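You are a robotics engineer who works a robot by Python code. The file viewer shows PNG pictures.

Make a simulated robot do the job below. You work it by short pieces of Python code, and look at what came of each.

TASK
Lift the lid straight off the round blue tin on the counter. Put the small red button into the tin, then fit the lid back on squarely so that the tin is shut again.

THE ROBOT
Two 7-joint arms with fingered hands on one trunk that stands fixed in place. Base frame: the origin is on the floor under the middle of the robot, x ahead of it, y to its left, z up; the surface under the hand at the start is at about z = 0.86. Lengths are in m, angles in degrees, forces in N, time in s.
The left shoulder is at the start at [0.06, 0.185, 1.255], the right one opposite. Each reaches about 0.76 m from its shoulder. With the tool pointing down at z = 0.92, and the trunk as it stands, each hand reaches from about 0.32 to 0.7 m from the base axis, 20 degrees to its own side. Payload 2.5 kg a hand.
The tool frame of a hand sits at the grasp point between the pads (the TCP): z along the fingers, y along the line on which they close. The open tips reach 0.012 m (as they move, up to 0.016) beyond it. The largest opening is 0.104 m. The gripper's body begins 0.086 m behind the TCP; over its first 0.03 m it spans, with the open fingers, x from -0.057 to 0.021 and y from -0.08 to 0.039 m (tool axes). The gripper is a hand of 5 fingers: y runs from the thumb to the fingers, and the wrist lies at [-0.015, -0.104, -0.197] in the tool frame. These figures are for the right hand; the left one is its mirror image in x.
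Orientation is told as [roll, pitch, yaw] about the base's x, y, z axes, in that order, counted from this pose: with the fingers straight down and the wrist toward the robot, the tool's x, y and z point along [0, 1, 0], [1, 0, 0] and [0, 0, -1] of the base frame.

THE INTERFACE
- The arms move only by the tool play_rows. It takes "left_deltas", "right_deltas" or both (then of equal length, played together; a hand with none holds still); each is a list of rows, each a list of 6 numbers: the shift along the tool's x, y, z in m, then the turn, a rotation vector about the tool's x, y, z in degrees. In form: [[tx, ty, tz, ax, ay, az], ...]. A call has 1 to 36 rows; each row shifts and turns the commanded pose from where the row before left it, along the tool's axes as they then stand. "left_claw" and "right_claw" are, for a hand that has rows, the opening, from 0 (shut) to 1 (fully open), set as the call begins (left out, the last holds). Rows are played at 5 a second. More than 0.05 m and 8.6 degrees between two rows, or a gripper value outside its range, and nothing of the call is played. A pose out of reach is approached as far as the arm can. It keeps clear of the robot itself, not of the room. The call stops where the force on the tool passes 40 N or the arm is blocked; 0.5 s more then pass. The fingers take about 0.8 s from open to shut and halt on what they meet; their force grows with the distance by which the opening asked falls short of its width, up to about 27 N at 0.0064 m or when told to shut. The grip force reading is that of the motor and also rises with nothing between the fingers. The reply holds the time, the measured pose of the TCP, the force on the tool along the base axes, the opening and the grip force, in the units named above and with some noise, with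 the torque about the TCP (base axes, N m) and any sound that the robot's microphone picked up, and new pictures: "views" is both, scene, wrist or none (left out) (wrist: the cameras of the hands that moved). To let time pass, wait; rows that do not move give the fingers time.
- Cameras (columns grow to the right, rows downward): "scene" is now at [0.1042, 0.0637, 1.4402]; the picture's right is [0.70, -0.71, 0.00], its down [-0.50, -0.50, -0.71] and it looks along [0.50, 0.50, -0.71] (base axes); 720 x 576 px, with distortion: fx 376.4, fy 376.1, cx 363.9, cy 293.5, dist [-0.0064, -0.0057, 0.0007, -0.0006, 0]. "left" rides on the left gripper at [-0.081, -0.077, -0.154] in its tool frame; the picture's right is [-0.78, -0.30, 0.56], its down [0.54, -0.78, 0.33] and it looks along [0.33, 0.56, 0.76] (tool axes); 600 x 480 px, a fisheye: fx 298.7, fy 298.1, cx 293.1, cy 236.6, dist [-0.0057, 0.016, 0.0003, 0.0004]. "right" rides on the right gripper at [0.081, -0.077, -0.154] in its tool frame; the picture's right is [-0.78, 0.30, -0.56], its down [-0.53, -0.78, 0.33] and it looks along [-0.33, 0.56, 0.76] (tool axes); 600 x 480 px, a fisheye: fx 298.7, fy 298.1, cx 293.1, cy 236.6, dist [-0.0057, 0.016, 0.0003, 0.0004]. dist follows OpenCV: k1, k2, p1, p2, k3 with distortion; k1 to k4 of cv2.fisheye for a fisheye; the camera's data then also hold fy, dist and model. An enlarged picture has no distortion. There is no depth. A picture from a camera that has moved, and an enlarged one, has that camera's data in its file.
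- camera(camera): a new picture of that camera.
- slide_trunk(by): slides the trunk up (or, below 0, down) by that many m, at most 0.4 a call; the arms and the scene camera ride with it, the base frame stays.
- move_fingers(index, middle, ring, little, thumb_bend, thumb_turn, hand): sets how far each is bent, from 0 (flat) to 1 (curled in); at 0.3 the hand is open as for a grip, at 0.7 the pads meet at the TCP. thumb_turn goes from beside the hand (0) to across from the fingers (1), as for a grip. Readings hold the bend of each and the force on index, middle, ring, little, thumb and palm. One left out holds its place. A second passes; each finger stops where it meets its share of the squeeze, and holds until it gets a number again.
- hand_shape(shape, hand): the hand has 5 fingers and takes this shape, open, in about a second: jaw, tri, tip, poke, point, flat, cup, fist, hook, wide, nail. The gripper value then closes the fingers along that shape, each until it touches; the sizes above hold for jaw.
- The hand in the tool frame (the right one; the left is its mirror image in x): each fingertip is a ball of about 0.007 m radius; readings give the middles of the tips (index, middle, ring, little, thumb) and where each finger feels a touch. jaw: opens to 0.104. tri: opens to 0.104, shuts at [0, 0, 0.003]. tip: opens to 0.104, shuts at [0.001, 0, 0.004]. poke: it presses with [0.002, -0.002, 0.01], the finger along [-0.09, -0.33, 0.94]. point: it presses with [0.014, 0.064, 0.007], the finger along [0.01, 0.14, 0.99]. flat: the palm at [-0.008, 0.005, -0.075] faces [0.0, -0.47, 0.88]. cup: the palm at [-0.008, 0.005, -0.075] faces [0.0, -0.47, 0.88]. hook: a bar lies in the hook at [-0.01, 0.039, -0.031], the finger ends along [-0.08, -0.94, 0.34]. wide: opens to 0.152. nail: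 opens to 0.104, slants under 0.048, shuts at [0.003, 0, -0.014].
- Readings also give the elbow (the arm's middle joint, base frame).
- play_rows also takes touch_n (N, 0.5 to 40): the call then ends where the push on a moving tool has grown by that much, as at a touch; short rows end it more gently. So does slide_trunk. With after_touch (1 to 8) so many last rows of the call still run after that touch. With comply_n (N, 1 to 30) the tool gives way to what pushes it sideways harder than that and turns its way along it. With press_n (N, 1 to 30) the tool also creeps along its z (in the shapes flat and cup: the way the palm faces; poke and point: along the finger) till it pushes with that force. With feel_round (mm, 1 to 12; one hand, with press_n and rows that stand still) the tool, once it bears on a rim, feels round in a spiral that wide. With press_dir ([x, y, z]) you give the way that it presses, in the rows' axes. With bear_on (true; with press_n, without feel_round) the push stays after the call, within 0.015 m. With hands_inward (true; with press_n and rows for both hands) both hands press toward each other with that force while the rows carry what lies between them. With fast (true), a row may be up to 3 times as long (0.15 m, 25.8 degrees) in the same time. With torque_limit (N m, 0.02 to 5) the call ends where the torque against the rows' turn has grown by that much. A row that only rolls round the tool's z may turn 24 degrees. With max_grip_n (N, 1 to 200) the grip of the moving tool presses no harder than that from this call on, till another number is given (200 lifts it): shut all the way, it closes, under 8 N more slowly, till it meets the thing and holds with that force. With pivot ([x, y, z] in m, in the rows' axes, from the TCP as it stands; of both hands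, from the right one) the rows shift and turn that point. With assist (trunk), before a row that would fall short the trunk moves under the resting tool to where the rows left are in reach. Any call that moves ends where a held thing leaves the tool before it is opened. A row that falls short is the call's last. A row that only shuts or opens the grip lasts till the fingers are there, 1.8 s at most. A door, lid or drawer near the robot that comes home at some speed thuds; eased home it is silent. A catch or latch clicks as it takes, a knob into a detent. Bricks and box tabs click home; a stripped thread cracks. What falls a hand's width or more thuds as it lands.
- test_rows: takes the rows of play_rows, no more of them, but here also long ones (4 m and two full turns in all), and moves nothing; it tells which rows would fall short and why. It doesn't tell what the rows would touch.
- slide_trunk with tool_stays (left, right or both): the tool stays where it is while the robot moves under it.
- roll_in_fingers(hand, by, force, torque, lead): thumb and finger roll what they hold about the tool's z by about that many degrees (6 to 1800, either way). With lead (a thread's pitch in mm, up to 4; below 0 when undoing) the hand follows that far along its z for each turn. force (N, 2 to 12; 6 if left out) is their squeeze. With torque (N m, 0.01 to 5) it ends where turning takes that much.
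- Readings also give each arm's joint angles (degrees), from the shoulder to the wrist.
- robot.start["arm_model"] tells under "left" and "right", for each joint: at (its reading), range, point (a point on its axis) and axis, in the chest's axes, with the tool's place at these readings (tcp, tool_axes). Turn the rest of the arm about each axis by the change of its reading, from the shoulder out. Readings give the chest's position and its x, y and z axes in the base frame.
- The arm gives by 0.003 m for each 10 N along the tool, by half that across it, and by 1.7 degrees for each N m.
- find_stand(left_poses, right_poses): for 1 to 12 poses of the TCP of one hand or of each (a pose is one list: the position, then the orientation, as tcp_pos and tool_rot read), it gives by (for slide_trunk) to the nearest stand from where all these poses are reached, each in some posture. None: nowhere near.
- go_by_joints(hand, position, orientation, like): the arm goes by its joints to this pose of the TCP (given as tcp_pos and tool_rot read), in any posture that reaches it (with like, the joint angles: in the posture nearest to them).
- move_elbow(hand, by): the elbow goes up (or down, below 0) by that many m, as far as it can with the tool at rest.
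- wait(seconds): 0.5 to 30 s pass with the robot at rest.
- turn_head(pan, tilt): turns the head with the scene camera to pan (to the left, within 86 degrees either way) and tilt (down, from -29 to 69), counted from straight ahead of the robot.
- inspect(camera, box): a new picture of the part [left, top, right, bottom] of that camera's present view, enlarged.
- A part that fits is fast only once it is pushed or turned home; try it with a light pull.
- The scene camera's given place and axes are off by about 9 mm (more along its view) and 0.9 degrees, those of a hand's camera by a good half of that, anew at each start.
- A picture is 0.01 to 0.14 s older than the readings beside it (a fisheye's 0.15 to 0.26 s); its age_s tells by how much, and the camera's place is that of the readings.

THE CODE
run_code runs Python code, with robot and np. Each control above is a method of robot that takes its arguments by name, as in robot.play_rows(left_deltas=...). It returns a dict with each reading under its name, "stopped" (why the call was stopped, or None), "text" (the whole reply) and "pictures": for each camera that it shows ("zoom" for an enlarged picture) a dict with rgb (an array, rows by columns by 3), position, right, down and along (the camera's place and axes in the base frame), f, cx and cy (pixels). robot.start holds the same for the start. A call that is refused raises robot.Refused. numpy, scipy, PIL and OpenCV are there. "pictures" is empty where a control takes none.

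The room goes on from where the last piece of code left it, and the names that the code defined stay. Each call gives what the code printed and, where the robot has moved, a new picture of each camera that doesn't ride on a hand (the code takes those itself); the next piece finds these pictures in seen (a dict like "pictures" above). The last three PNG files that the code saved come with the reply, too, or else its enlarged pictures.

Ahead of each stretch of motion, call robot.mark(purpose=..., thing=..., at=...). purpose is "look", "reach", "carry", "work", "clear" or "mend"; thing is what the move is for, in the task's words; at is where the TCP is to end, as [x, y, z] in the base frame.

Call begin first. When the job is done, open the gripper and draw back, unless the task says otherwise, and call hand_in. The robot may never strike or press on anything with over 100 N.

Request:
begin()

```text
The code runs in /workdir/runs/start0.
clock: 0.0
left_tcp_pos: [0.3697, 0.39, 1.1603]
left_tool_rot: [-0.1, 0.1, 0.1]
left_ft_force: [0.1, 0.4, -0.2]
left_ft_torque: [0.03, 0.02, 0.0]
left_grip_width: 0.1035
left_grasp_force: 0.0
left_shape: jaw
left_bend: [0.3, 0.3, 0.3, 0.3, 0.3, 0.97]
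left_finger forces: [0.0, 0.1, 0.0, 0.0, 0.0, 0.1]
left_fingertips: [[-0.0064, 0.0582, 0.0032], [0.0106, 0.0588, 0.0046], [0.0283, 0.0597, -0.0005], [0.0428, 0.0568, -0.0189], [-0.0003, -0.059, 0.0019]]
left_joint angles: [-1.7, 72.5, 39.8, 115.2, 77.6, -95.5, 13.4]
left_elbow: [0.0725, 0.4465, 1.1873]
right_tcp_pos: [0.4614, 0.0347, 1.2216]
right_tool_rot: [0.0, 0.0, 0.1]
right_ft_force: [0.8, 1.2, -0.1]
right_ft_torque: [0.0, -0.02, 0.0]
right_grip_width: 0.1032
right_grasp_force: 0.1
right_shape: jaw
right_bend: [0.3, 0.3, 0.3, 0.3, 0.3, 0.97]
right_finger forces: [0.1, 0.0, 0.1, 0.0, 0.0, 0.1]
right_fingertips: [[0.0058, 0.0579, 0.0031], [-0.0117, 0.059, 0.0037], [-0.0275, 0.0594, -0.0001], [-0.043, 0.0568, -0.0194], [0.0, -0.0589, 0.0022]]
right_joint angles: [107.3, 12.7, -75.9, 92.2, -109.1, 99.8, -104.5]
right_elbow: [0.3132, -0.2233, 1.34]
trunk travel left (down, up): [-0.65, 0.29]
chest position: [0.0001, 0.0, 1.256]
chest axes: [[1.0, 0.0, 0.0], [0.0, 1.0, 0.0], [0.0, 0.0, 1.0]]
head pan, tilt: [44.8, 44.9]
at 0 s; pictures: scene
```

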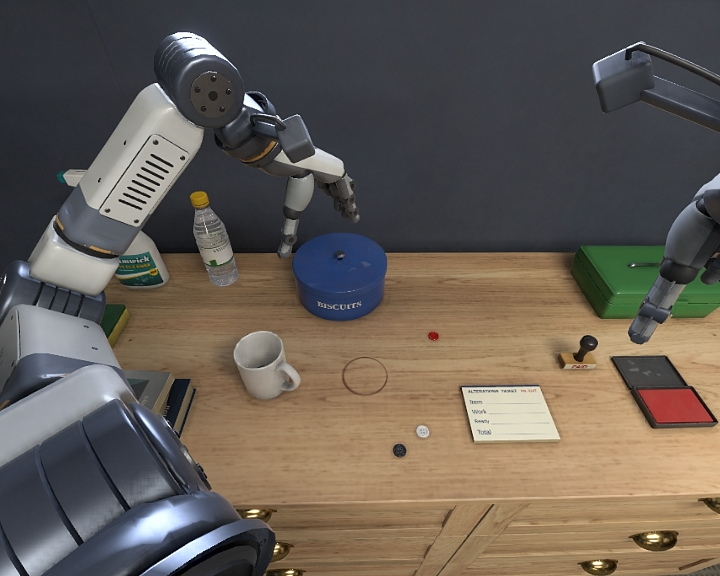

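```python
import numpy as np, cv2
from PIL import Image
print(robot.start.keys())
p=robot.start['pictures']['scene']
print({k:v for k,v in p.items() if k!='rgb'})
print(robot.start['arm_model'])
z1=robot.inspect(camera='scene', box=[280,220,400,330])
z2=robot.inspect(camera='scene', box=[390,300,480,372])
print({k:v for k,v in z1['pictures']['zoom'].items() if k!='rgb'})
print(z1['pictures']['zoom']['rgb'].shape)
print(z1['text'])
```

```text
dict_keys(['stopped', 'text', 'clock', 'left_tcp_pos', 'left_tool_rot', 'left_ft_force', 'left_ft_torque', 'left_grip_width', 'left_grasp_force', 'left_shape', 'left_bend', 'left_finger forces', 'left_fingertips', 'left_joint angles', 'left_elbow', 'right_tcp_pos', 'right_tool_rot', 'right_ft_force', 'right_ft_torque', 'right_grip_width', 'right_grasp_force', 'right_shape', 'right_bend', 'right_finger forces', 'right_fingertips', 'right_joint angles', 'right_elbow', 'trunk travel left (down, up)', 'chest position', 'chest axes', 'head pan, tilt', 'pictures', 'arm_model'])
{'position': array([0.1042, 0.0637, 1.4402]), 'right': array([ 0.7044, -0.7098,  0.    ]), 'down': array([-0.5008, -0.4971, -0.7086]), 'along': array([ 0.503 ,  0.4991, -0.7056]), 'f': 376.4, 'cx': 363.9, 'cy': 293.5, 'fy': 376.1, 'dist': array([-0.0064, -0.0057,  0.0007, -0.0006,  0.    ]), 'model': 'radial', 'age_s': 0.118}
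{'left': {'at': [-1.72, 72.46, 39.82, 115.19, 77.57, -95.53, 13.4], 'range': [[-66.0, 170.0], [-23.0, 147.0], [-147.0, 147.0], [2.0, 144.0], [-164.0, 164.0], [-115.0, 115.0], [-172.0, 172.0]], 'point': [[0.06, 0.1262, 0.0], [0.06, 0.185, 0.0], [0.0593, 0.2622, -0.0244], [0.0733, 0.4463, -0.0696], [0.1393, 0.446, -0.0152], [0.2657, 0.4051, 0.1014], [0.2988, 0.4051, 0.0575]], 'axis': [[0.0, -1.0, 0.0], [0.9995, 0.0, -0.0301], [0.0091, -0.9535, 0.3013], [0.6181, -0.2315, -0.7512], [-0.7152, 0.2311, -0.6596], [-0.1856, -0.9727, -0.1395], [-0.6018, 0.0003, 0.7987]], 'slides': [False, False, False, False, False, False, False], 'tcp': [0.3702, 0.3901, -0.0958], 'tool_axes': [[0.0005, 1.0, 0.0], [1.0, -0.0005, -0.0001], [-0.0001, 0.0, -1.0]]}, 'right': {'at': [107.31, 12.74, -75.93, 92.23, -109.08, 99.76, -104.52], 'range': [[-66.0, 170.0], [-23.0, 147.0], [-147.0, 147.0], [2.0, 144.0], [-164.0, 164.0], [-115.0, 115.0], [-172.0, 172.0]], 'point': [[0.06, -0.1262, 0.0], [0.06, -0.185, 0.0], [0.1354, -0.2029, 0.0235], [0.3141, -0.2256, 0.0843], [0.3407, -0.1499, 0.114], [0.3576, 0.0187, 0.1642], [0.3907, 0.0187, 0.1203]], 'axis': [[0.0, -1.0, 0.0], [0.2976, 0.0, -0.9547], [0.9312, -0.2205, 0.2902], [-0.3398, -0.2371, 0.9101], [0.0955, 0.954, 0.2842], [-0.7731, 0.2509, -0.5825], [0.6018, 0.0, -0.7987]], 'slides': [False, False, False, False, False, False, False], 'tcp': [0.462, 0.0338, -0.033], 'tool_axes': [[0.0002, 1.0, 0.0002], [1.0, -0.0002, -0.0001], [-0.0001, 0.0002, -1.0]]}}
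{'position': array([0.1042, 0.0637, 1.4402]), 'right': array([ 0.7044, -0.7098,  0.    ]), 'down': array([-0.5008, -0.4971, -0.7086]), 'along': array([ 0.503 ,  0.4991, -0.7056]), 'f': 1977.6, 'cx': 485.4, 'cy': 386.5, 'age_s': 0.118}
(579, 720, 3)
5.25 times; it has an f, cx and cy of its own
at 0 s; pictures: 002_zoom.png, 003_zoom.png
```

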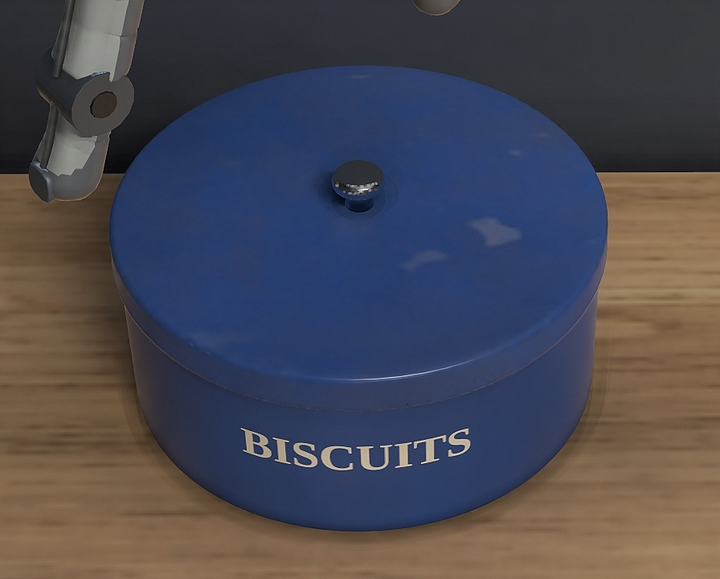

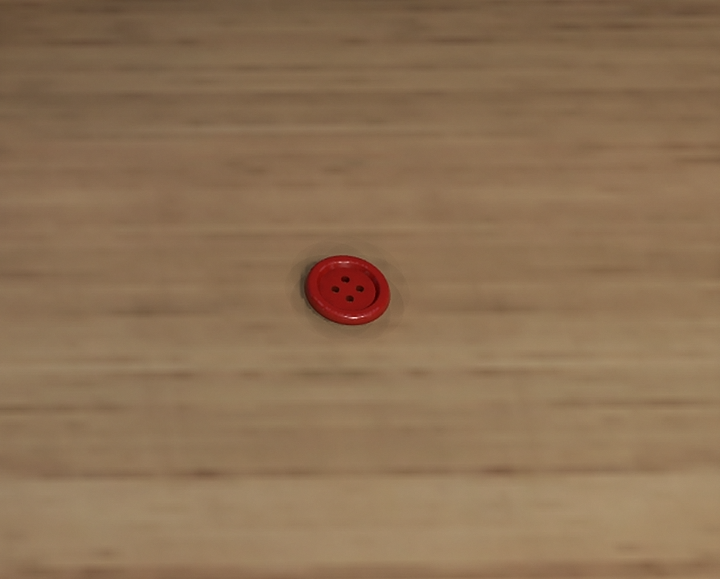

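```python
def ray(p,u,v):
    fx=p['f']; fy=p.get('fy',fx)
    if 'dist' in p and p.get('model')=='radial':
        K=np.array([[fx,0,p['cx']],[0,fy,p['cy']],[0,0,1]])
        xy=cv2.undistortPoints(np.array([[[u,v]]],float),K,np.array(p['dist'],float))[0,0]
    elif 'dist' in p:
        K=np.array([[fx,0,p['cx']],[0,fy,p['cy']],[0,0,1]])
        xy=cv2.fisheye.undistortPoints(np.array([[[u,v]]],float),K,np.array(p['dist'],float)[:4])[0,0]
    else:
        xy=((u-p['cx'])/fx,(v-p['cy'])/fy)
    d=xy[0]*np.array(p['right'])+xy[1]*np.array(p['down'])+np.array(p['along'])
    return np.array(p['position'],float), d/np.linalg.norm(d)
def onz(p,u,v,z):
    o,d=ray(p,u,v); return o+d*(z-o[2])/d[2]
def proj(p,X):
    X=np.atleast_2d(np.array(X,float))-np.array(p['position'])
    c=np.stack([X@np.array(p['right']),X@np.array(p['down']),X@np.array(p['along'])],1)
    fx=p['f']; fy=p.get('fy',fx)
    K=np.array([[fx,0,p['cx']],[0,fy,p['cy']],[0,0,1]])
    if 'dist' in p and p.get('model')=='radial':
        return cv2.projectPoints(c,np.zeros(3),np.zeros(3),K,np.array(p['dist'],float))[0][:,0]
    elif 'dist' in p:
        return cv2.fisheye.projectPoints(c[None],np.zeros(3),np.zeros(3),K,np.array(p['dist'],float)[:4])[0][0]
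    return np.stack([c[:,0]/c[:,2]*fx+p['cx'],c[:,1]/c[:,2]*fy+p['cy']],1)
def tri(rs):
    A=np.zeros((3,3));b=np.zeros(3)
    for o,d in rs:
        M=np.eye(3)-np.outer(d,d);A+=M;b+=M@o
    X=np.linalg.solve(A,b)
    return X,[np.linalg.norm(np.cross(X-o,d)) for o,d in rs]
Z1=z1['pictures']['zoom'];Z2=z2['pictures']['zoom']
print('button',onz(Z2,347,289,0.862), onz(Z2,305,289,0.862),onz(Z2,390,289,0.862))
print('tin front bottom',onz(Z1,365,531,0.86))
cl=robot.camera(camera='left')['pictures']['left']; cr=robot.camera(camera='right')['pictures']['right']
Image.fromarray(cl['rgb']).save('l.png');Image.fromarray(cr['rgb']).save('r.png')
print({k:v for k,v in cl.items() if k!='rgb'});print({k:v for k,v in cr.items() if k!='rgb'})
```

```text
button [0.5285447  0.29314311 0.862     ] [0.52130784 0.30043545 0.862     ] [0.53595387 0.28567714 0.862     ]
tin front bottom [0.42864583 0.45132289 0.86      ]
{'position': array([0.2934, 0.3086, 1.3131]), 'right': array([-0.2973, -0.776 , -0.5563]), 'down': array([-0.7769,  0.5353, -0.3315]), 'along': array([ 0.555 ,  0.3337, -0.762 ]), 'f': 298.7, 'cx': 293.1, 'cy': 236.6, 'fy': 298.1, 'dist': array([-0.0057,  0.016 ,  0.0003,  0.0004]), 'model': 'fisheye', 'age_s': 0.239}
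{'position': array([0.3849, 0.1142, 1.3773]), 'right': array([ 0.2961, -0.7765,  0.5562]), 'down': array([-0.7762, -0.535 , -0.3336]), 'along': array([ 0.5566, -0.3329, -0.7611]), 'f': 298.7, 'cx': 293.1, 'cy': 236.6, 'fy': 298.1, 'dist': array([-0.0057,  0.016 ,  0.0003,  0.0004]), 'model': 'fisheye', 'age_s': 0.224}
at 0 s; pictures: l.png, r.png
```

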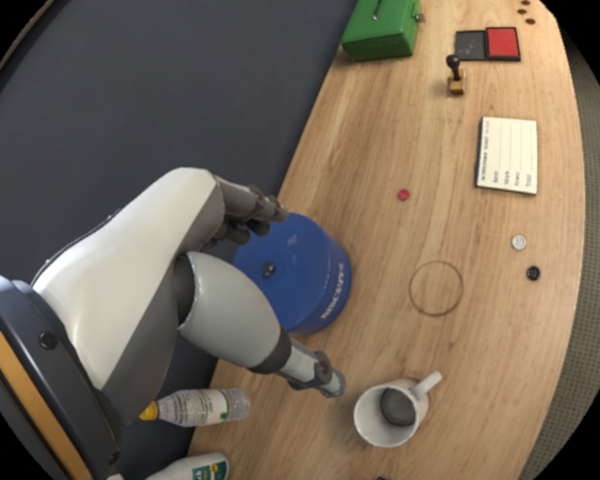

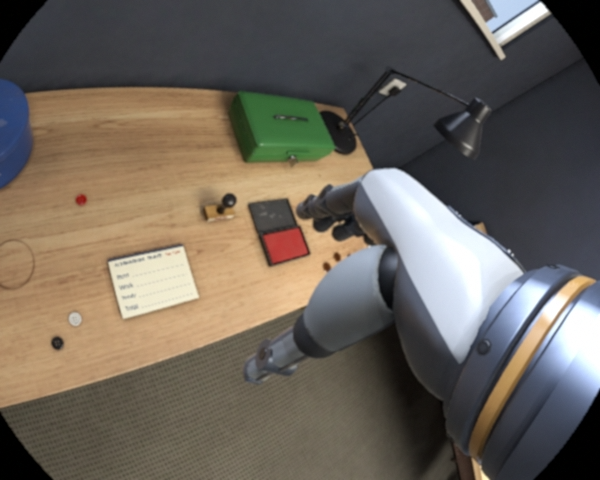

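```python
zl=robot.inspect(camera='left', box=[215,195,375,345])['pictures']['zoom']
zlb=robot.inspect(camera='left', box=[370,165,440,225])['pictures']['zoom']
zrb=robot.inspect(camera='right', box=[45,170,115,230])['pictures']['zoom']
zrc=robot.inspect(camera='right', box=[295,230,375,290])['pictures']['zoom']
Image.fromarray(zl['rgb']).save('a.png')
print(zlb['rgb'].shape,zrb['rgb'].shape,zrc['rgb'].shape)
Image.fromarray(np.hstack([cv2.resize(x['rgb'],None,fx=1,fy=1)[:470,:560] for x in (zlb,zrb)])).save('b.png')
Image.fromarray(zrc['rgb']).save('c.png')
```

```text
(600, 600, 3) (600, 600, 3) (600, 600, 3)
at 0 s; pictures: a.png, b.png, c.png
```

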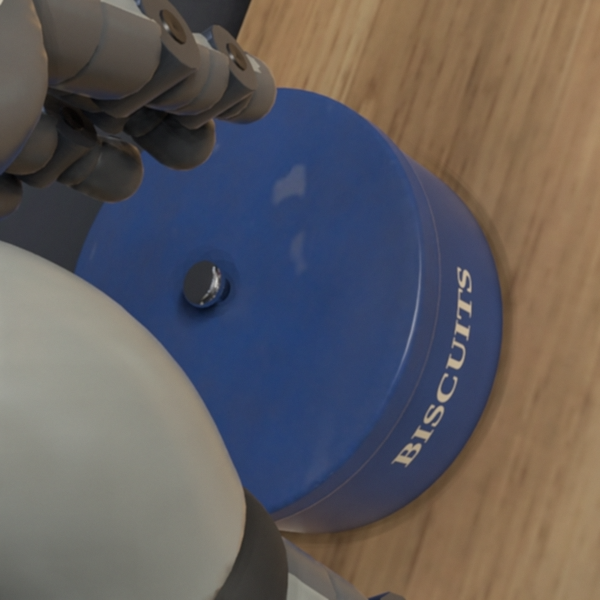

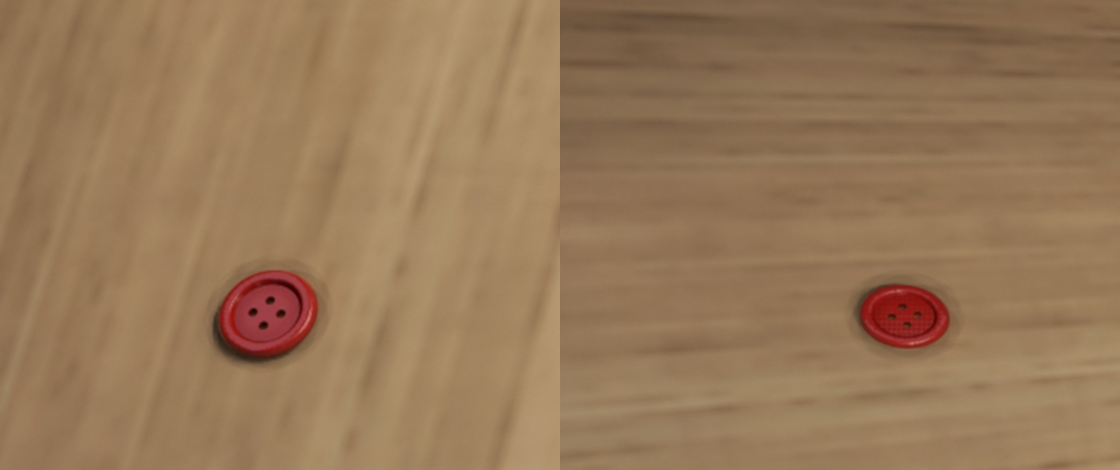

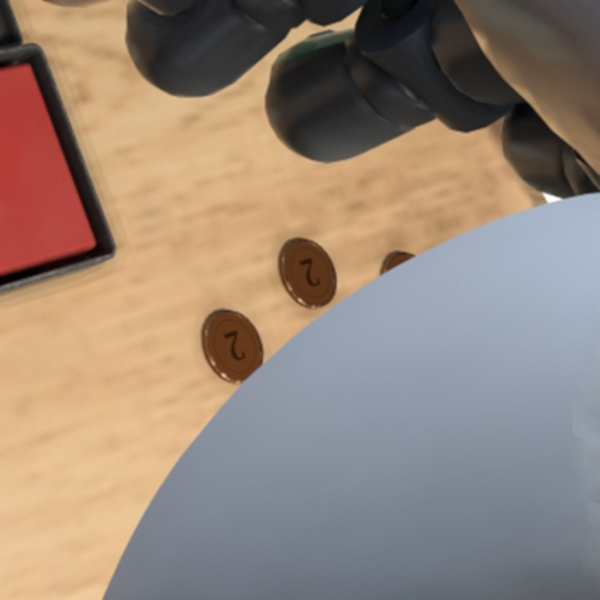

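```python
rb=[ray(Z2,347.5,289),ray(zlb,267,313),ray(zrb,905-560,316)]
print('button',tri(rb))
for a,b in ((0,1),(0,2),(1,2)): print(tri([rb[a],rb[b]]))
for z in (0.86,0.865): print([ (o+d*(z-o[2])/d[2]).round(4) for o,d in rb])
rk=[ray(Z1,358,174),ray(zl,201,283)]
print('knob',tri(rk))
from scipy.optimize import least_squares
def circ(P):
    P=np.array(P)[:,:2]
    r=least_squares(lambda q:np.hypot(P[:,0]-q[0],P[:,1]-q[1])-q[2],[*P.mean(0),0.08]);return r.x.round(4),np.abs(r.fun).max().round(4)
top_s=[(110,235),(125,170),(180,117),(260,79),(360,66),(450,77),(530,108),(590,165),(607,225),(580,290),(500,352),(380,378),(280,368),(190,335),(130,285)]
bot_s=[(150,430),(200,485),(280,520),(365,531),(450,519),(530,477),(580,420)]
top_l=[(280,88),(330,98),(380,133),(412,190),(422,270),(408,350),(370,425),(320,480),(275,510),(78,265),(100,210)]
bot_l=[(440,178),(480,230),(502,310),(492,385),(450,460),(390,512),(330,532)]
for z in (0.92,0.93,0.94,0.95):
    print(z,circ([onz(Z1,*q,z) for q in top_s]),circ([onz(zl,*q,z) for q in top_l]))
for z in (0.85,0.86,0.87):
    print(z,circ([onz(Z1,*q,z) for q in bot_s]),circ([onz(zl,*q,z) for q in bot_l]))
for z in (0.94,0.95,0.96): print(z,onz(Z1,358,174,z),onz(zl,201,283,z))
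```

```text
button (array([0.55996196, 0.2948288 , 0.84922052]), [np.float64(0.01906459986341684), np.float64(0.012846624178997445), np.float64(0.01019865945202653)])
(array([0.54166917, 0.28979735, 0.86815121]), [np.float64(0.014689744814246381), np.float64(0.014689744814246312)])
(array([0.59972311, 0.33025914, 0.76498523]), [np.float64(0.001201507668639852), np.float64(0.0012015076686398391)])
(array([0.55733102, 0.28772563, 0.87604432]), [np.float64(0.003728417105655968), np.float64(0.003728417105655908)])
[array([0.5301, 0.2938, 0.86  ]), array([0.563 , 0.2852, 0.86  ]), array([0.5664, 0.2957, 0.86  ])]
[array([0.5264, 0.2919, 0.865 ]), array([0.5601, 0.2855, 0.865 ]), array([0.5646, 0.2939, 0.865 ])]
knob (array([0.52923285, 0.54211731, 0.93604292]), [np.float64(0.013542928660797128), np.float64(0.013542928660797057)])
0.92 (array([0.512 , 0.5412, 0.1   ]), np.float64(0.003)) (array([0.543 , 0.5378, 0.1088]), np.float64(0.0007))
0.93 (array([0.5042, 0.532 , 0.0981]), np.float64(0.003)) (array([0.5366, 0.5319, 0.1061]), np.float64(0.0007))
0.94 (array([0.4963, 0.5228, 0.0961]), np.float64(0.0029)) (array([0.5303, 0.5261, 0.1033]), np.float64(0.0006))
0.95 (array([0.4885, 0.5137, 0.0942]), np.float64(0.0028)) (array([0.5239, 0.5203, 0.1005]), np.float64(0.0006))
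0.85 (array([0.501 , 0.5289, 0.0973]), np.float64(0.0009)) (array([0.5328, 0.5285, 0.1026]), np.float64(0.0007))
0.86 (array([0.4943, 0.521 , 0.0957]), np.float64(0.0009)) (array([0.5277, 0.5237, 0.1004]), np.float64(0.0007))
0.87 (array([0.4876, 0.5131, 0.094 ]), np.float64(0.0008)) (array([0.5225, 0.519 , 0.0982]), np.float64(0.0007))
0.94 [0.51061185 0.53909341 0.94      ] [0.54132701 0.53739946 0.94      ]
0.95 [0.50248686 0.52958935 0.95      ] [0.53468195 0.53126707 0.95      ]
0.96 [0.49436187 0.52008528 0.96      ] [0.5280369  0.52513468 0.96      ]
at 0 s; pictures: none, as the robot has not moved
```

```python
S1=robot.inspect(camera='scene', box=[220,320,460,480])['pictures']['zoom']
S2=robot.inspect(camera='scene', box=[450,320,720,460])['pictures']['zoom']
S3=robot.inspect(camera='scene', box=[260,160,380,270])['pictures']['zoom']
for n,x in zip('abc',(S1,S2,S3)): Image.fromarray(x['rgb']).save(n+'.png')
R=robot.start
def Rtool(rot):
    from scipy.spatial.transform import Rotation as Ro
    return Ro.from_euler('xyz',rot,degrees=True).as_matrix()@np.array([[0,1,0],[1,0,0],[0,0,-1.]]).T
tipsL=np.array(R['left_tcp_pos'])+np.array(R['left_fingertips'])@Rtool(R['left_tool_rot']).T
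tipsR=np.array(R['right_tcp_pos'])+np.array(R['right_fingertips'])@Rtool(R['right_tool_rot']).T
print(proj(S3,tipsL)); print(proj(p,tipsR)); print(proj(S2,tipsR))
```

```text
[[593.54256854 246.50568577]
 [550.22834878 226.24521861]
 [506.8060553  184.20716277]
 [459.76406141 107.32725993]
 [226.10866879 422.65857484]]
[[689.18595442 252.31677819]
 [710.12295087 260.68471009]
 [732.76959108 265.23927291]
 [768.60180517 257.83656598]
 [659.79808239 321.27225698]]
[[633.3258087  -75.27398036]
 [690.11188628 -53.39186928]
 [752.09491098 -41.58991473]
 [851.72630395 -61.76916889]
 [553.82546857 106.71079273]]
at 0 s; pictures: a.png, b.png, c.png
```

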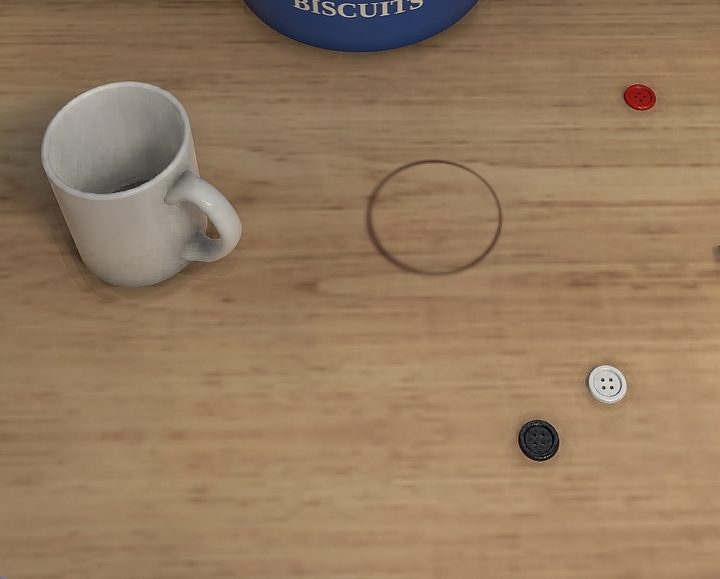

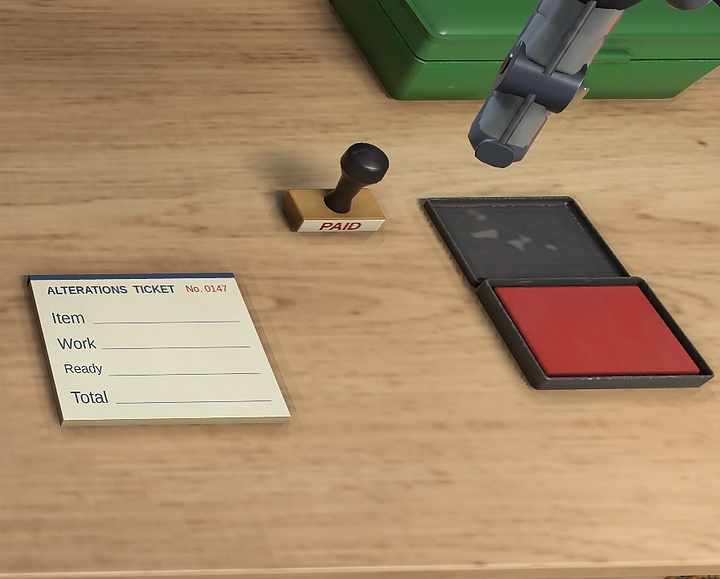

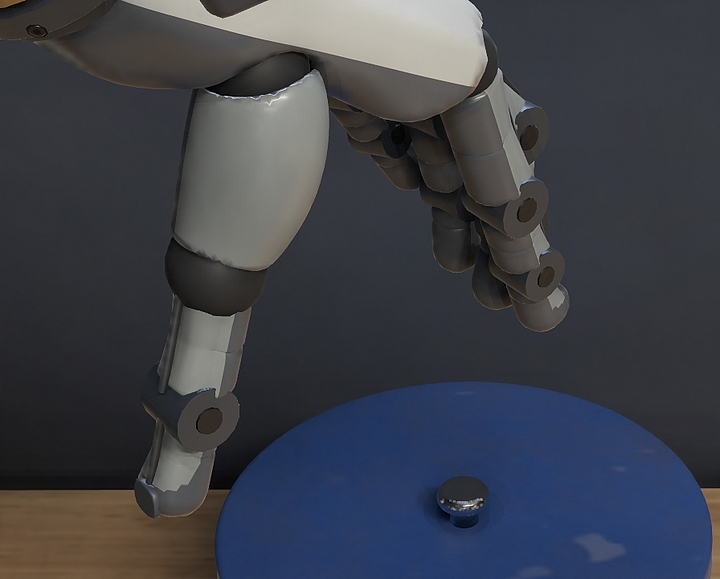

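```python
L1=robot.inspect(camera='left', box=[400,215,560,335])['pictures']['zoom']
L2=robot.inspect(camera='left', box=[420,15,560,205])['pictures']['zoom']
R1=robot.inspect(camera='right', box=[30,180,250,370])['pictures']['zoom']
for n,x in zip('abc',(L1,L2,R1)): Image.fromarray(x['rgb']).save(n+'.png')
```

```text
at 0 s; pictures: a.png, b.png, c.png
```

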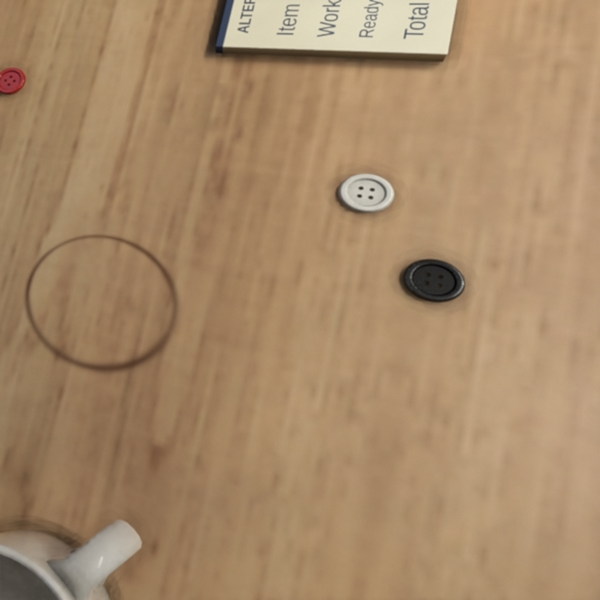

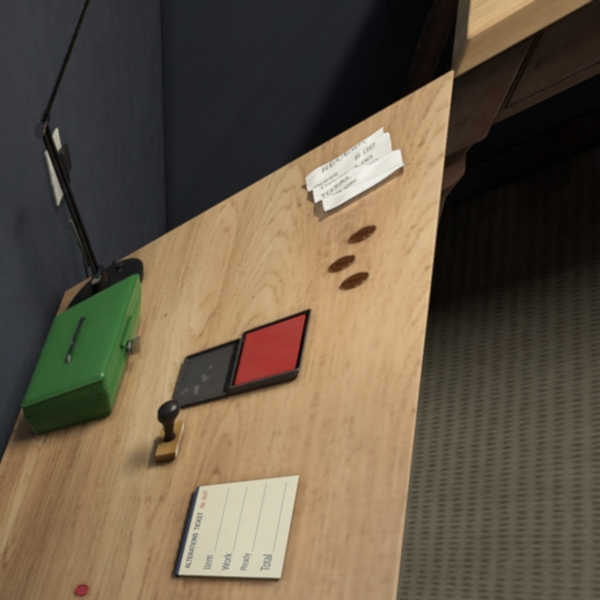

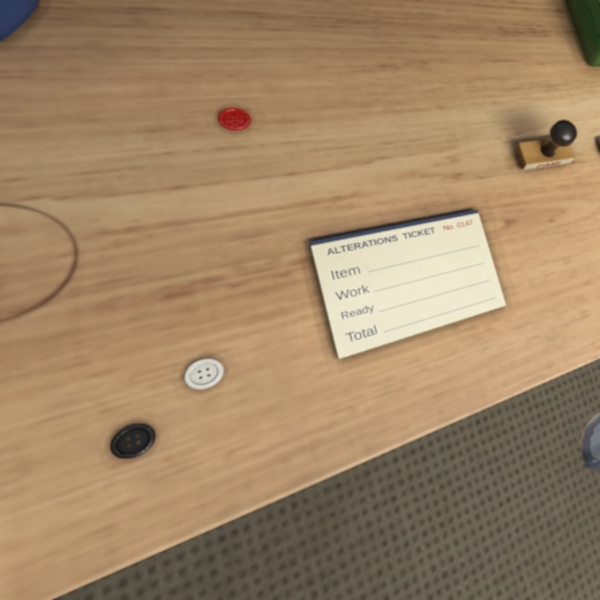

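```python
L3=robot.inspect(camera='left', box=[210,170,310,270])['pictures']['zoom']
L4=robot.inspect(camera='left', box=[280,330,370,420])['pictures']['zoom']
R2=robot.inspect(camera='right', box=[230,170,380,400])['pictures']['zoom']
print(proj(L3,tipsL),proj(L4,tipsL),proj(R2,tipsR))
for n,x,t in zip('def',(L3,L4,R2),(tipsL,tipsL,tipsR)):
    im=x['rgb'].copy()
    for q,X in zip(proj(x,t),t):
        r=0.007/np.linalg.norm(X-x['position'])*x['f']
        cv2.circle(im,(int(q[0]),int(q[1])),int(r),(0,255,0),1)
    Image.fromarray(im).save(n+'.png')
```

```text
[[ 410.32371449  302.49097692]
 [ 317.55027503  375.06484123]
 [ 193.00374477  428.91129486]
 [  14.85210262  461.3290285 ]
 [ 700.36931786 1303.74118694]] [[  32.22343369 -571.06805288]
 [ -48.56303348 -507.87123555]
 [-157.01728758 -460.98211747]
 [-312.15050107 -432.75298001]
 [ 284.79313198  300.8136806 ]] [[293.83759283 124.43092585]
 [334.49884423 152.09130735]
 [377.52348253 172.89095786]
 [452.8501678  185.64660557]
 [174.5353148  523.65917709]]
at 0 s; pictures: d.png, e.png, f.png
```

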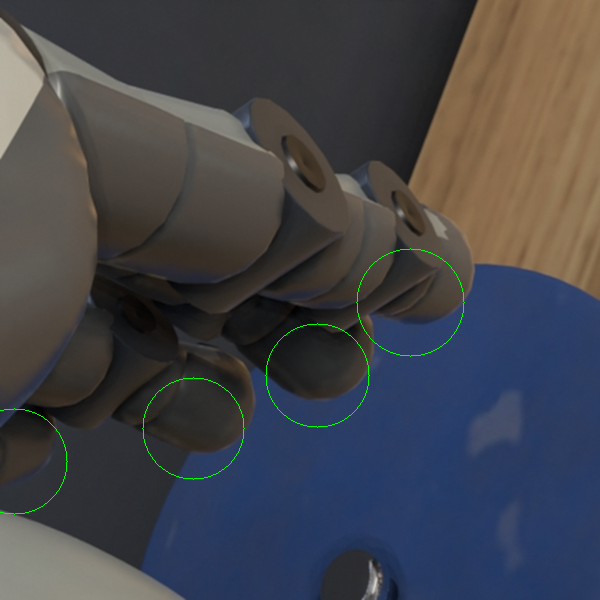

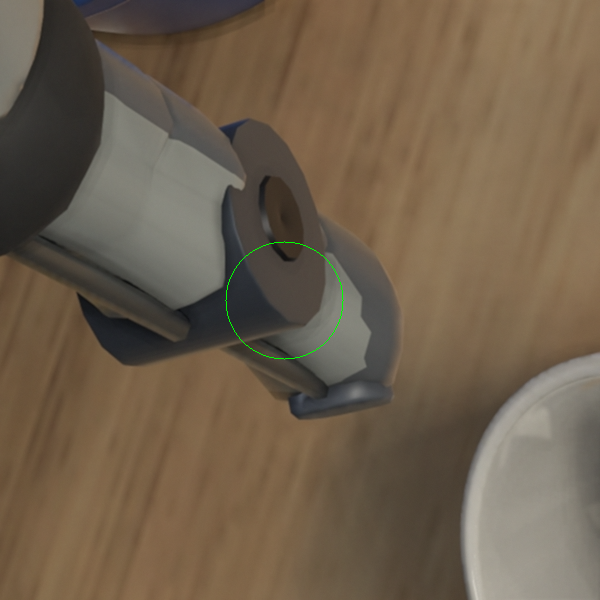

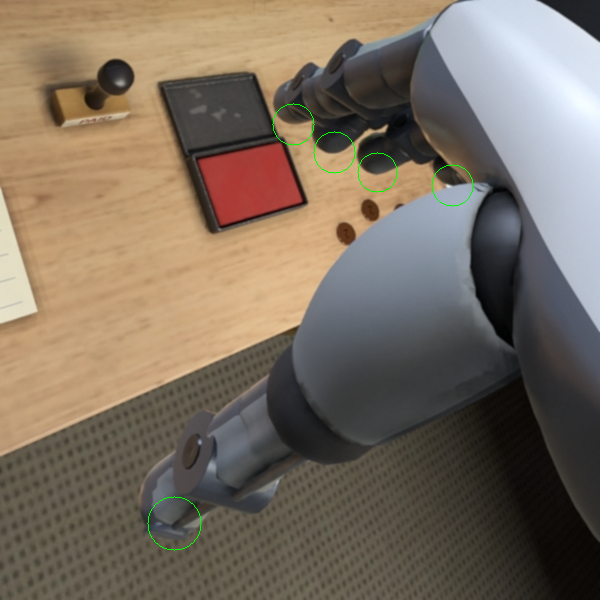

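```python
from scipy.spatial.transform import Rotation as Ro
# correction per camera: in camera's nominal (mount) frame -> store as base-frame shift/rot at the start, converted to tool frame for hand cams
def corr(pp,q):
    Rm=Ro.from_rotvec(q[3:6]).as_matrix()
    o=dict(pp); o['position']=np.array(pp['position'])+q[:3]
    for k in ('right','down','along'): o[k]=Rm@np.array(pp[k])
    return o
obs={ # name: [(cam,pic,u,v)]
'red':[(0,Z2,347.5,289),(1,zlb,267,313),(2,zrb,345,316)],
'white':[(0,S1,607.5,384),(1,L1,366.5,192.5),(2,R1,204,373.5)],
'black':[(0,S1,539,440),(1,L1,434.5,280),(2,R1,133,440.5)],
'knob':[(0,Z1,358,174),(1,zl,201,283)],
'tk_bl':[(0,S2,62.5,420),(1,L1,445,55),(2,R1,339,358)],
'tk_br':[(0,S2,290.5,416.5),(1,L2,298.5,475.5),(2,R1,505.5,305)],
'tk_tl':[(0,S2,30.5,279.5),(1,L1,223,47),(2,R1,311,245.5)],
'stamp':[(0,S2,365,164),(1,L2,168.5,411),(2,R1,563,133)],
'ring':[(0,S1,435,217),(1,L1,101.5,302)],
'pad_br':[(0,S2,699,373),(2,R2,301,202),(1,L2,305,315)],
'pad_bl':[(0,S2,546,375),(2,R2,220,225),(1,L2,294,368)],
}
known=[(0,S3,541,304,tipsL[0]),(0,S3,497,284,tipsL[1]),(0,S3,455,247,tipsL[2]),(0,S3,403,168,tipsL[3]),(0,S3,176,487,tipsL[4]),(0,S2,498,138,tipsR[4]),
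(1,L3,417,270,tipsL[0]),(1,L3,320,347,tipsL[1]),(1,L3,201,400,tipsL[2]),(1,L4,337,330,tipsL[4]),
(2,R2,296,100,tipsR[0]),(2,R2,335,130,tipsR[1]),(2,R2,378,152,tipsR[2]),(2,R2,167,502,tipsR[4])]
names=list(obs)
X0=np.array([tri([ray(o[1],o[2],o[3]) for o in obs[n]])[0] for n in names])
def res(x,useknown=(0,1,2)):
    Q=x[:18].reshape(3,6);X=x[18:].reshape(-1,3);r=[]
    for n,Xi in zip(names,X):
        for c,pp,u,v in obs[n]:
            o,d=ray(corr(pp,Q[c]),u,v); e=np.cross(Xi-o,d)/np.linalg.norm(Xi-o); r+=list(e/0.0012)
    for c,pp,u,v,Xi in known:
        if c not in useknown: continue
        o,d=ray(corr(pp,Q[c]),u,v); r+=list(np.cross(Xi-o,d)/0.002)
    for c,s in enumerate((1,0.6,0.6)):
        r+=list(Q[c,:3]/(0.006*s))+list(Q[c,3:]/np.radians(0.7*s))
    i=[names.index(k) for k in('red','white','black')]
    r+=[(X[i[0],2]-X[i[1],2])/0.001,(X[i[0],2]-X[i[2],2])/0.001,(X[i[0],2]-X[names.index('ring'),2]-0.003)/0.001,(X[i[0],2]-0.863)/0.006]
    return np.array(r)
for uk in ((0,),(0,1,2)):
    s=least_squares(res,np.r_[np.zeros(18),X0.ravel()],args=(uk,),x_scale=0.01)
    Q=s.x[:18].reshape(3,6);print(s.cost,(Q[:,:3]*1000).round(1),np.degrees(Q[:,3:]).round(2))
    PX=dict(zip(names,s.x[18:].reshape(-1,3)))
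    for n in names: print(n,PX[n].round(4))
Z1c=corr(Z1,Q[0]);zlc=corr(zl,Q[1])
for z in (0.93,0.94,0.95):
    print(z,circ([onz(Z1c,*q,z) for q in top_s]),circ([onz(zlc,*q,z) for q in top_l]))
for z in (0.85,0.86,0.87):
    print(z,circ([onz(Z1c,*q,z) for q in bot_s]),circ([onz(zlc,*q,z) for q in bot_l]))
```

```text
10.772090620881427 [[ 3.6 -2.4  8.2]
 [ 2.7  2.9 -4.6]
 [-3.3 -3.   0.5]] [[ 0.01 -1.22 -0.74]
 [ 0.28  0.09 -0.08]
 [-0.04  0.33  0.12]]
red [0.5576 0.2904 0.8666]
white [0.3829 0.1832 0.8665]
black [0.3337 0.1901 0.8665]
knob [0.5245 0.524  0.9649]
tk_bl [0.4255 0.1143 0.8708]
tk_br [0.5238 0.0165 0.8714]
tk_tl [0.4923 0.1824 0.8731]
stamp [0.6906 0.0594 0.9294]
ring [0.3937 0.3234 0.864 ]
pad_br [ 0.7304 -0.1563  0.8741]
pad_bl [ 0.6605 -0.087   0.8763]
14.094956915553123 [[ 4.3 -2.7  9. ]
 [ 3.2  5.2 -5.7]
 [-4.1 -3.9 -1.2]] [[ 0.09 -0.99 -0.75]
 [ 0.21  0.23 -0.19]
 [ 0.16  0.3   0.05]]
red [0.5578 0.2917 0.8637]
white [0.3824 0.1843 0.8635]
black [0.3332 0.1912 0.8635]
knob [0.5238 0.5247 0.9642]
tk_bl [0.4251 0.115  0.8679]
tk_br [0.5235 0.0169 0.8685]
tk_tl [0.4923 0.1834 0.87  ]
stamp [0.6911 0.0595 0.9261]
ring [0.3935 0.3251 0.8611]
pad_br [ 0.7297 -0.1562  0.8714]
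pad_bl [ 0.6601 -0.0868  0.8735]
0.93 (array([0.5375, 0.5403, 0.1021]), np.float64(0.0022)) (array([0.5354, 0.5342, 0.1044]), np.float64(0.0007))
0.94 (array([0.5292, 0.5311, 0.1002]), np.float64(0.0021)) (array([0.5291, 0.5284, 0.1016]), np.float64(0.0007))
0.95 (array([0.5209, 0.5219, 0.0982]), np.float64(0.0021)) (array([0.5227, 0.5226, 0.0988]), np.float64(0.0007))
0.85 (array([0.5318, 0.5342, 0.0995]), np.float64(0.0008)) (array([0.532 , 0.5317, 0.1013]), np.float64(0.0007))
0.86 (array([0.5248, 0.5263, 0.0978]), np.float64(0.0007)) (array([0.5268, 0.5269, 0.0991]), np.float64(0.0007))
0.87 (array([0.5177, 0.5184, 0.0962]), np.float64(0.0007)) (array([0.5217, 0.5222, 0.0968]), np.float64(0.0006))
at 0 s; pictures: none, as the robot has not moved
```

```python
QS=Q[0].copy()
RL0=Rtool(R['left_tool_rot'])
QLt=np.r_[RL0.T@Q[1,:3],RL0.T@Q[1,3:]]
def corrL(pp,rot):
    Rm=Rtool(rot); return corr(pp,np.r_[Rm@QLt[:3],Rm@QLt[3:]])
def drawc(im,pp,c,r,z,col=(0,255,0)):
    a=np.linspace(0,2*np.pi,90)
    P=proj(pp,np.c_[c[0]+r*np.cos(a),c[1]+r*np.sin(a),np.full(90,z)])
    for q in P: cv2.circle(im,(int(round(q[0])),int(round(q[1]))),1,col,-1)
S1c=corr(S1,QS);L1c=corr(L1,Q[1])
print('mug handle',tri([ray(S1c,236,222),ray(L1c,131,535)]))
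print('mug rim ctr',tri([ray(S1c,117,139),ray(corr(cl,Q[1]),385,416)]))
K1=robot.inspect(camera='scene', box=[320,240,360,272])['pictures']['zoom'];K1c=corr(K1,QS)
im=Z1['rgb'].copy();c=(0.5245,0.5255)
drawc(im,Z1c,c,0.0995,0.946);drawc(im,Z1c,c,0.0995,0.930,(255,255,0));drawc(im,Z1c,c,0.098,0.861,(255,0,0))
Image.fromarray(im).save('a.png')
im=K1['rgb'].copy();drawc(im,K1c,c,0.0105,0.963);drawc(im,K1c,c,0.0055,0.947,(255,0,0));Image.fromarray(im).save('b.png')
im=p['rgb'].copy();pc=corr(p,QS);drawc(im,pc,(0.405,0.325),0.1,0.861);Image.fromarray(im).save('c.png')

def rows_to(pos0,rot0,wps,step=0.04,astep=7.0,ease=True):
    """wps: list of (pos,rot). Smooth path through waypoints, rows in tool axes."""
    P=[np.array(pos0,float)]+[np.array(w[0],float) for w in wps]
    Rs=[Rtool(rot0)]+[Rtool(w[1]) for w in wps]
    cost=[max(np.linalg.norm(P[i+1]-P[i])/step,np.degrees(Ro.from_matrix(Rs[i].T@Rs[i+1]).magnitude())/astep,1e-6) for i in range(len(wps))]
    cum=np.r_[0,np.cumsum(cost)];T=cum[-1]
    if ease and T>1.5:
        n=int(np.ceil(T+1.2)); w=np.ones(n); w[0]=0.5; w[-1]=0.35
        if n>4: w[-2]=0.75
        ss=np.cumsum(w)/w.sum()*T
    else:
        n=int(np.ceil(T)); ss=np.arange(1,n+1)/n*T
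    rows=[];pc_,Rc=P[0],Rs[0]
    for s_ in ss:
        i=min(np.searchsorted(cum,s_,side='left')-1,len(wps)-1);i=max(i,0);t=min((s_-cum[i])/cost[i],1)
        pn=P[i]+(P[i+1]-P[i])*t
        Rn=Rs[i]@Ro.from_rotvec(Ro.from_matrix(Rs[i].T@Rs[i+1]).as_rotvec()*t).as_matrix()
        rows.append([float(x) for x in np.r_[Rc.T@(pn-pc_),np.degrees(Ro.from_matrix(Rc.T@Rn).as_rotvec())]])
        pc_,Rc=pn,Rn
    return rows
last=R
for yaw in (15,30,40):
    o=[0,0,yaw]
    wps=[([0.5245,0.525,1.02],o),([0.5245,0.525,0.958],o),([0.5245,0.525,1.0],o),([0.405,0.325,1.0],o),([0.405,0.325,0.888],o),([0.405,0.325,0.94],o),([0.558,0.292,0.93],o),([0.558,0.292,0.865],o),([0.558,0.292,1.0],o),([0.52,0.52,1.0],o),([0.52,0.52,0.872],o)]
    rr=rows_to(R['left_tcp_pos'],R['left_tool_rot'],wps,step=0.045,ease=False)
    rows=[];pp_,rp=R['left_tcp_pos'],R['left_tool_rot']
    for w in wps:
        rows+=rows_to(pp_,rp,[w],step=10,astep=1000,ease=False);pp_,rp=w
    print(yaw,robot.test_rows(left_deltas=rows)['text'])
```

```text
mug handle (array([0.28283219, 0.36853943, 0.9313266 ]), [np.float64(0.0010200923736047082), np.float64(0.0010200923736046845)])
mug rim ctr (array([0.26407799, 0.44277205, 0.95317906]), [np.float64(0.00026036213450031457), np.float64(0.00026036213450028167)])
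15 every row is in reach
left fingertips at the last pose, as now bent (base frame): [[0.579, 0.529, 0.868], [0.575, 0.546, 0.868], [0.572, 0.563, 0.872], [0.565, 0.576, 0.891], [0.464, 0.505, 0.869]]
30 every row is in reach
left fingertips at the last pose, as now bent (base frame): [[0.575, 0.544, 0.868], [0.567, 0.559, 0.868], [0.559, 0.574, 0.872], [0.549, 0.586, 0.891], [0.47, 0.491, 0.869]]
40 every row is in reach
left fingertips at the last pose, as now bent (base frame): [[0.57, 0.553, 0.869], [0.559, 0.567, 0.868], [0.549, 0.58, 0.872], [0.537, 0.59, 0.891], [0.476, 0.482, 0.869]]
at 0 s; pictures: scene, a.png, b.png, c.png
```

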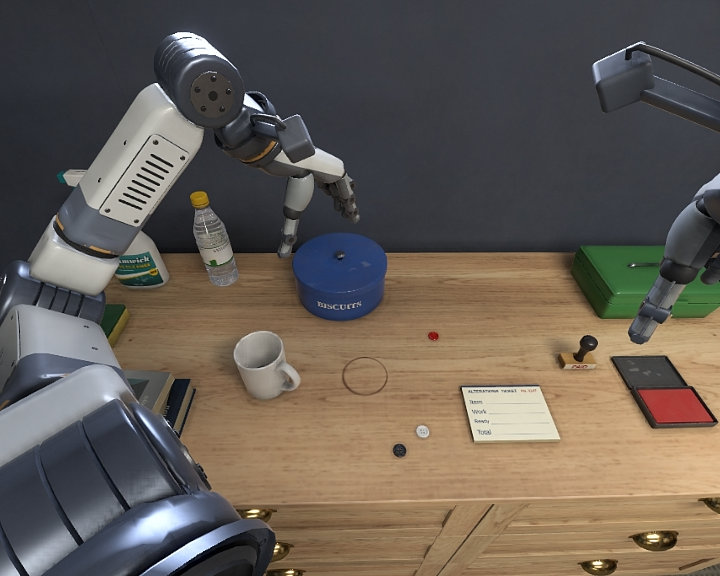

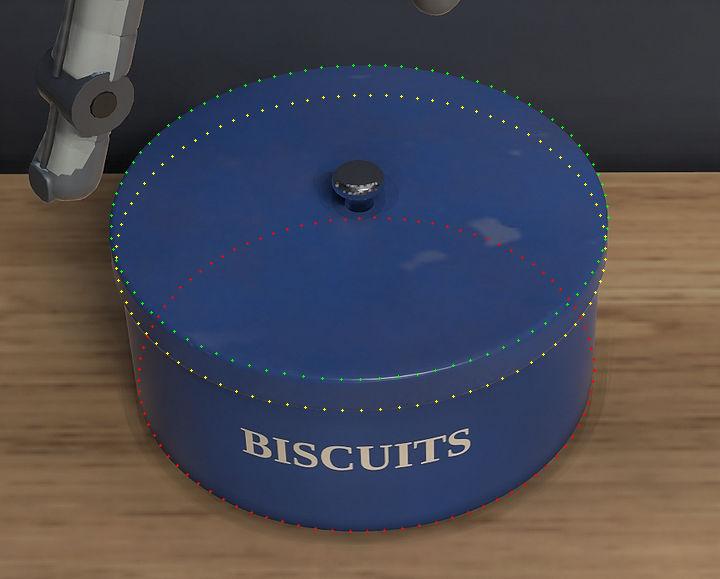

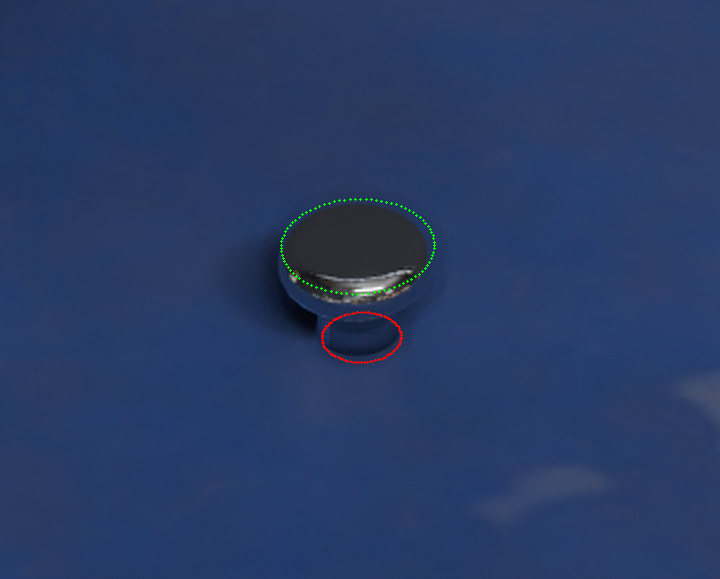

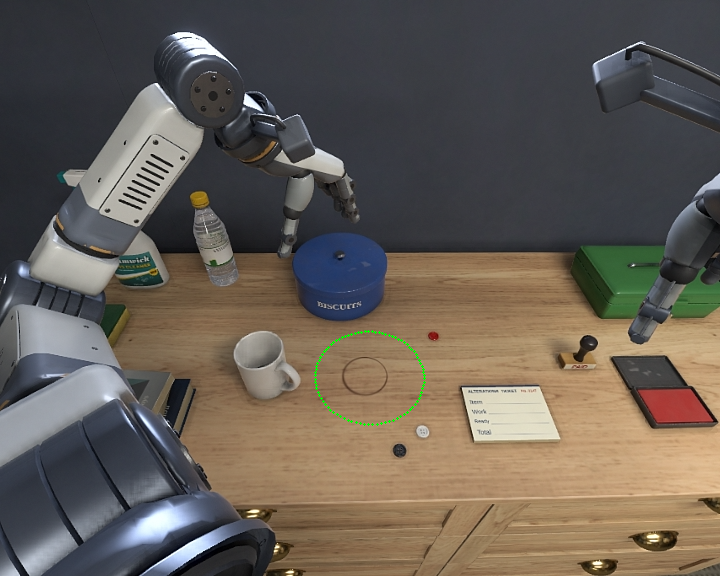

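```python
KEYS=('clock','left_tcp_pos','left_tool_rot','left_ft_force','left_ft_torque','left_grip_width','left_grasp_force','left_finger forces','left_fingertips','left_joint angles','left_elbow','chest position')
def show(r):
    print('stopped:',r['stopped']); print('\n'.join(l for l in r['text'].split('\n') if not l.startswith(('right_','chest axes','head pan','trunk travel'))))
def move(wps,step=0.04,ease=True,tail=0,start=None,**kw):
    global last
    p0,r0=start if start else (last['left_tcp_pos'],last['left_tool_rot'])
    rows=rows_to(p0,r0,wps,step=step,ease=ease)+[[0.]*6]*tail
    last=robot.play_rows(left_deltas=rows,**kw); return last
O=[0,0,30]
robot.mark(purpose='reach',thing='lid of the round blue tin',at=[0.523,0.523,0.959])
last=robot.hand_shape(shape='tri',hand='left')
r=move([([0.505,0.508,1.05],[0,0,26]),([0.523,0.523,0.995],O)],left_claw=0.45)
show(r)
robot_pic=robot.camera(camera='left')['pictures']['left']
Image.fromarray(robot_pic['rgb']).save('a.png')
kp=proj(corrL(robot_pic,last['left_tool_rot']),[[0.524,0.525,0.964]])[0];print(kp)
A1=robot.inspect(camera='left',box=[kp[0]-70,kp[1]-80,kp[0]+70,kp[1]+60])['pictures']['zoom'];A1rot=last['left_tool_rot']
Image.fromarray(A1['rgb']).save('b.png')
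A2=robot.inspect(camera='scene',box=[290,190,400,290])['pictures']['zoom']
Image.fromarray(A2['rgb']).save('c.png')
```

```text
stopped: None
clock: 3.1
left_tcp_pos: [0.5248, 0.5235, 0.9952]
left_tool_rot: [0.0, -0.1, 29.7]
left_ft_force: [0.3, 0.1, -1.0]
left_ft_torque: [0.02, -0.01, -0.01]
left_grip_width: 0.0468
left_grasp_force: 0.1
left_shape: tri
left_bend: [0.52, 0.52, 0.95, 0.97, 0.52, 1.0]
left_finger forces: [0.0, 0.1, 0.0, 0.1, 0.0, 0.1]
left_fingertips: [[-0.0087, 0.0315, 0.0034], [0.0072, 0.0307, 0.0038], [0.0254, -0.0069, -0.055], [0.0372, -0.0092, -0.0616], [-0.0006, -0.0306, 0.0034]]
left_joint angles: [-63.8, 122.3, 23.0, 61.2, 106.9, -26.4, 30.6]
left_elbow: [0.2037, 0.4105, 1.3083]
left joints allow a turn about the tool's z of: [0.0, -40.0]
chest position: [-0.0003, 0.0, 1.2551]
[318.87330164 298.12385994]
at 3 s; pictures: scene, a.png, b.png, c.png
```

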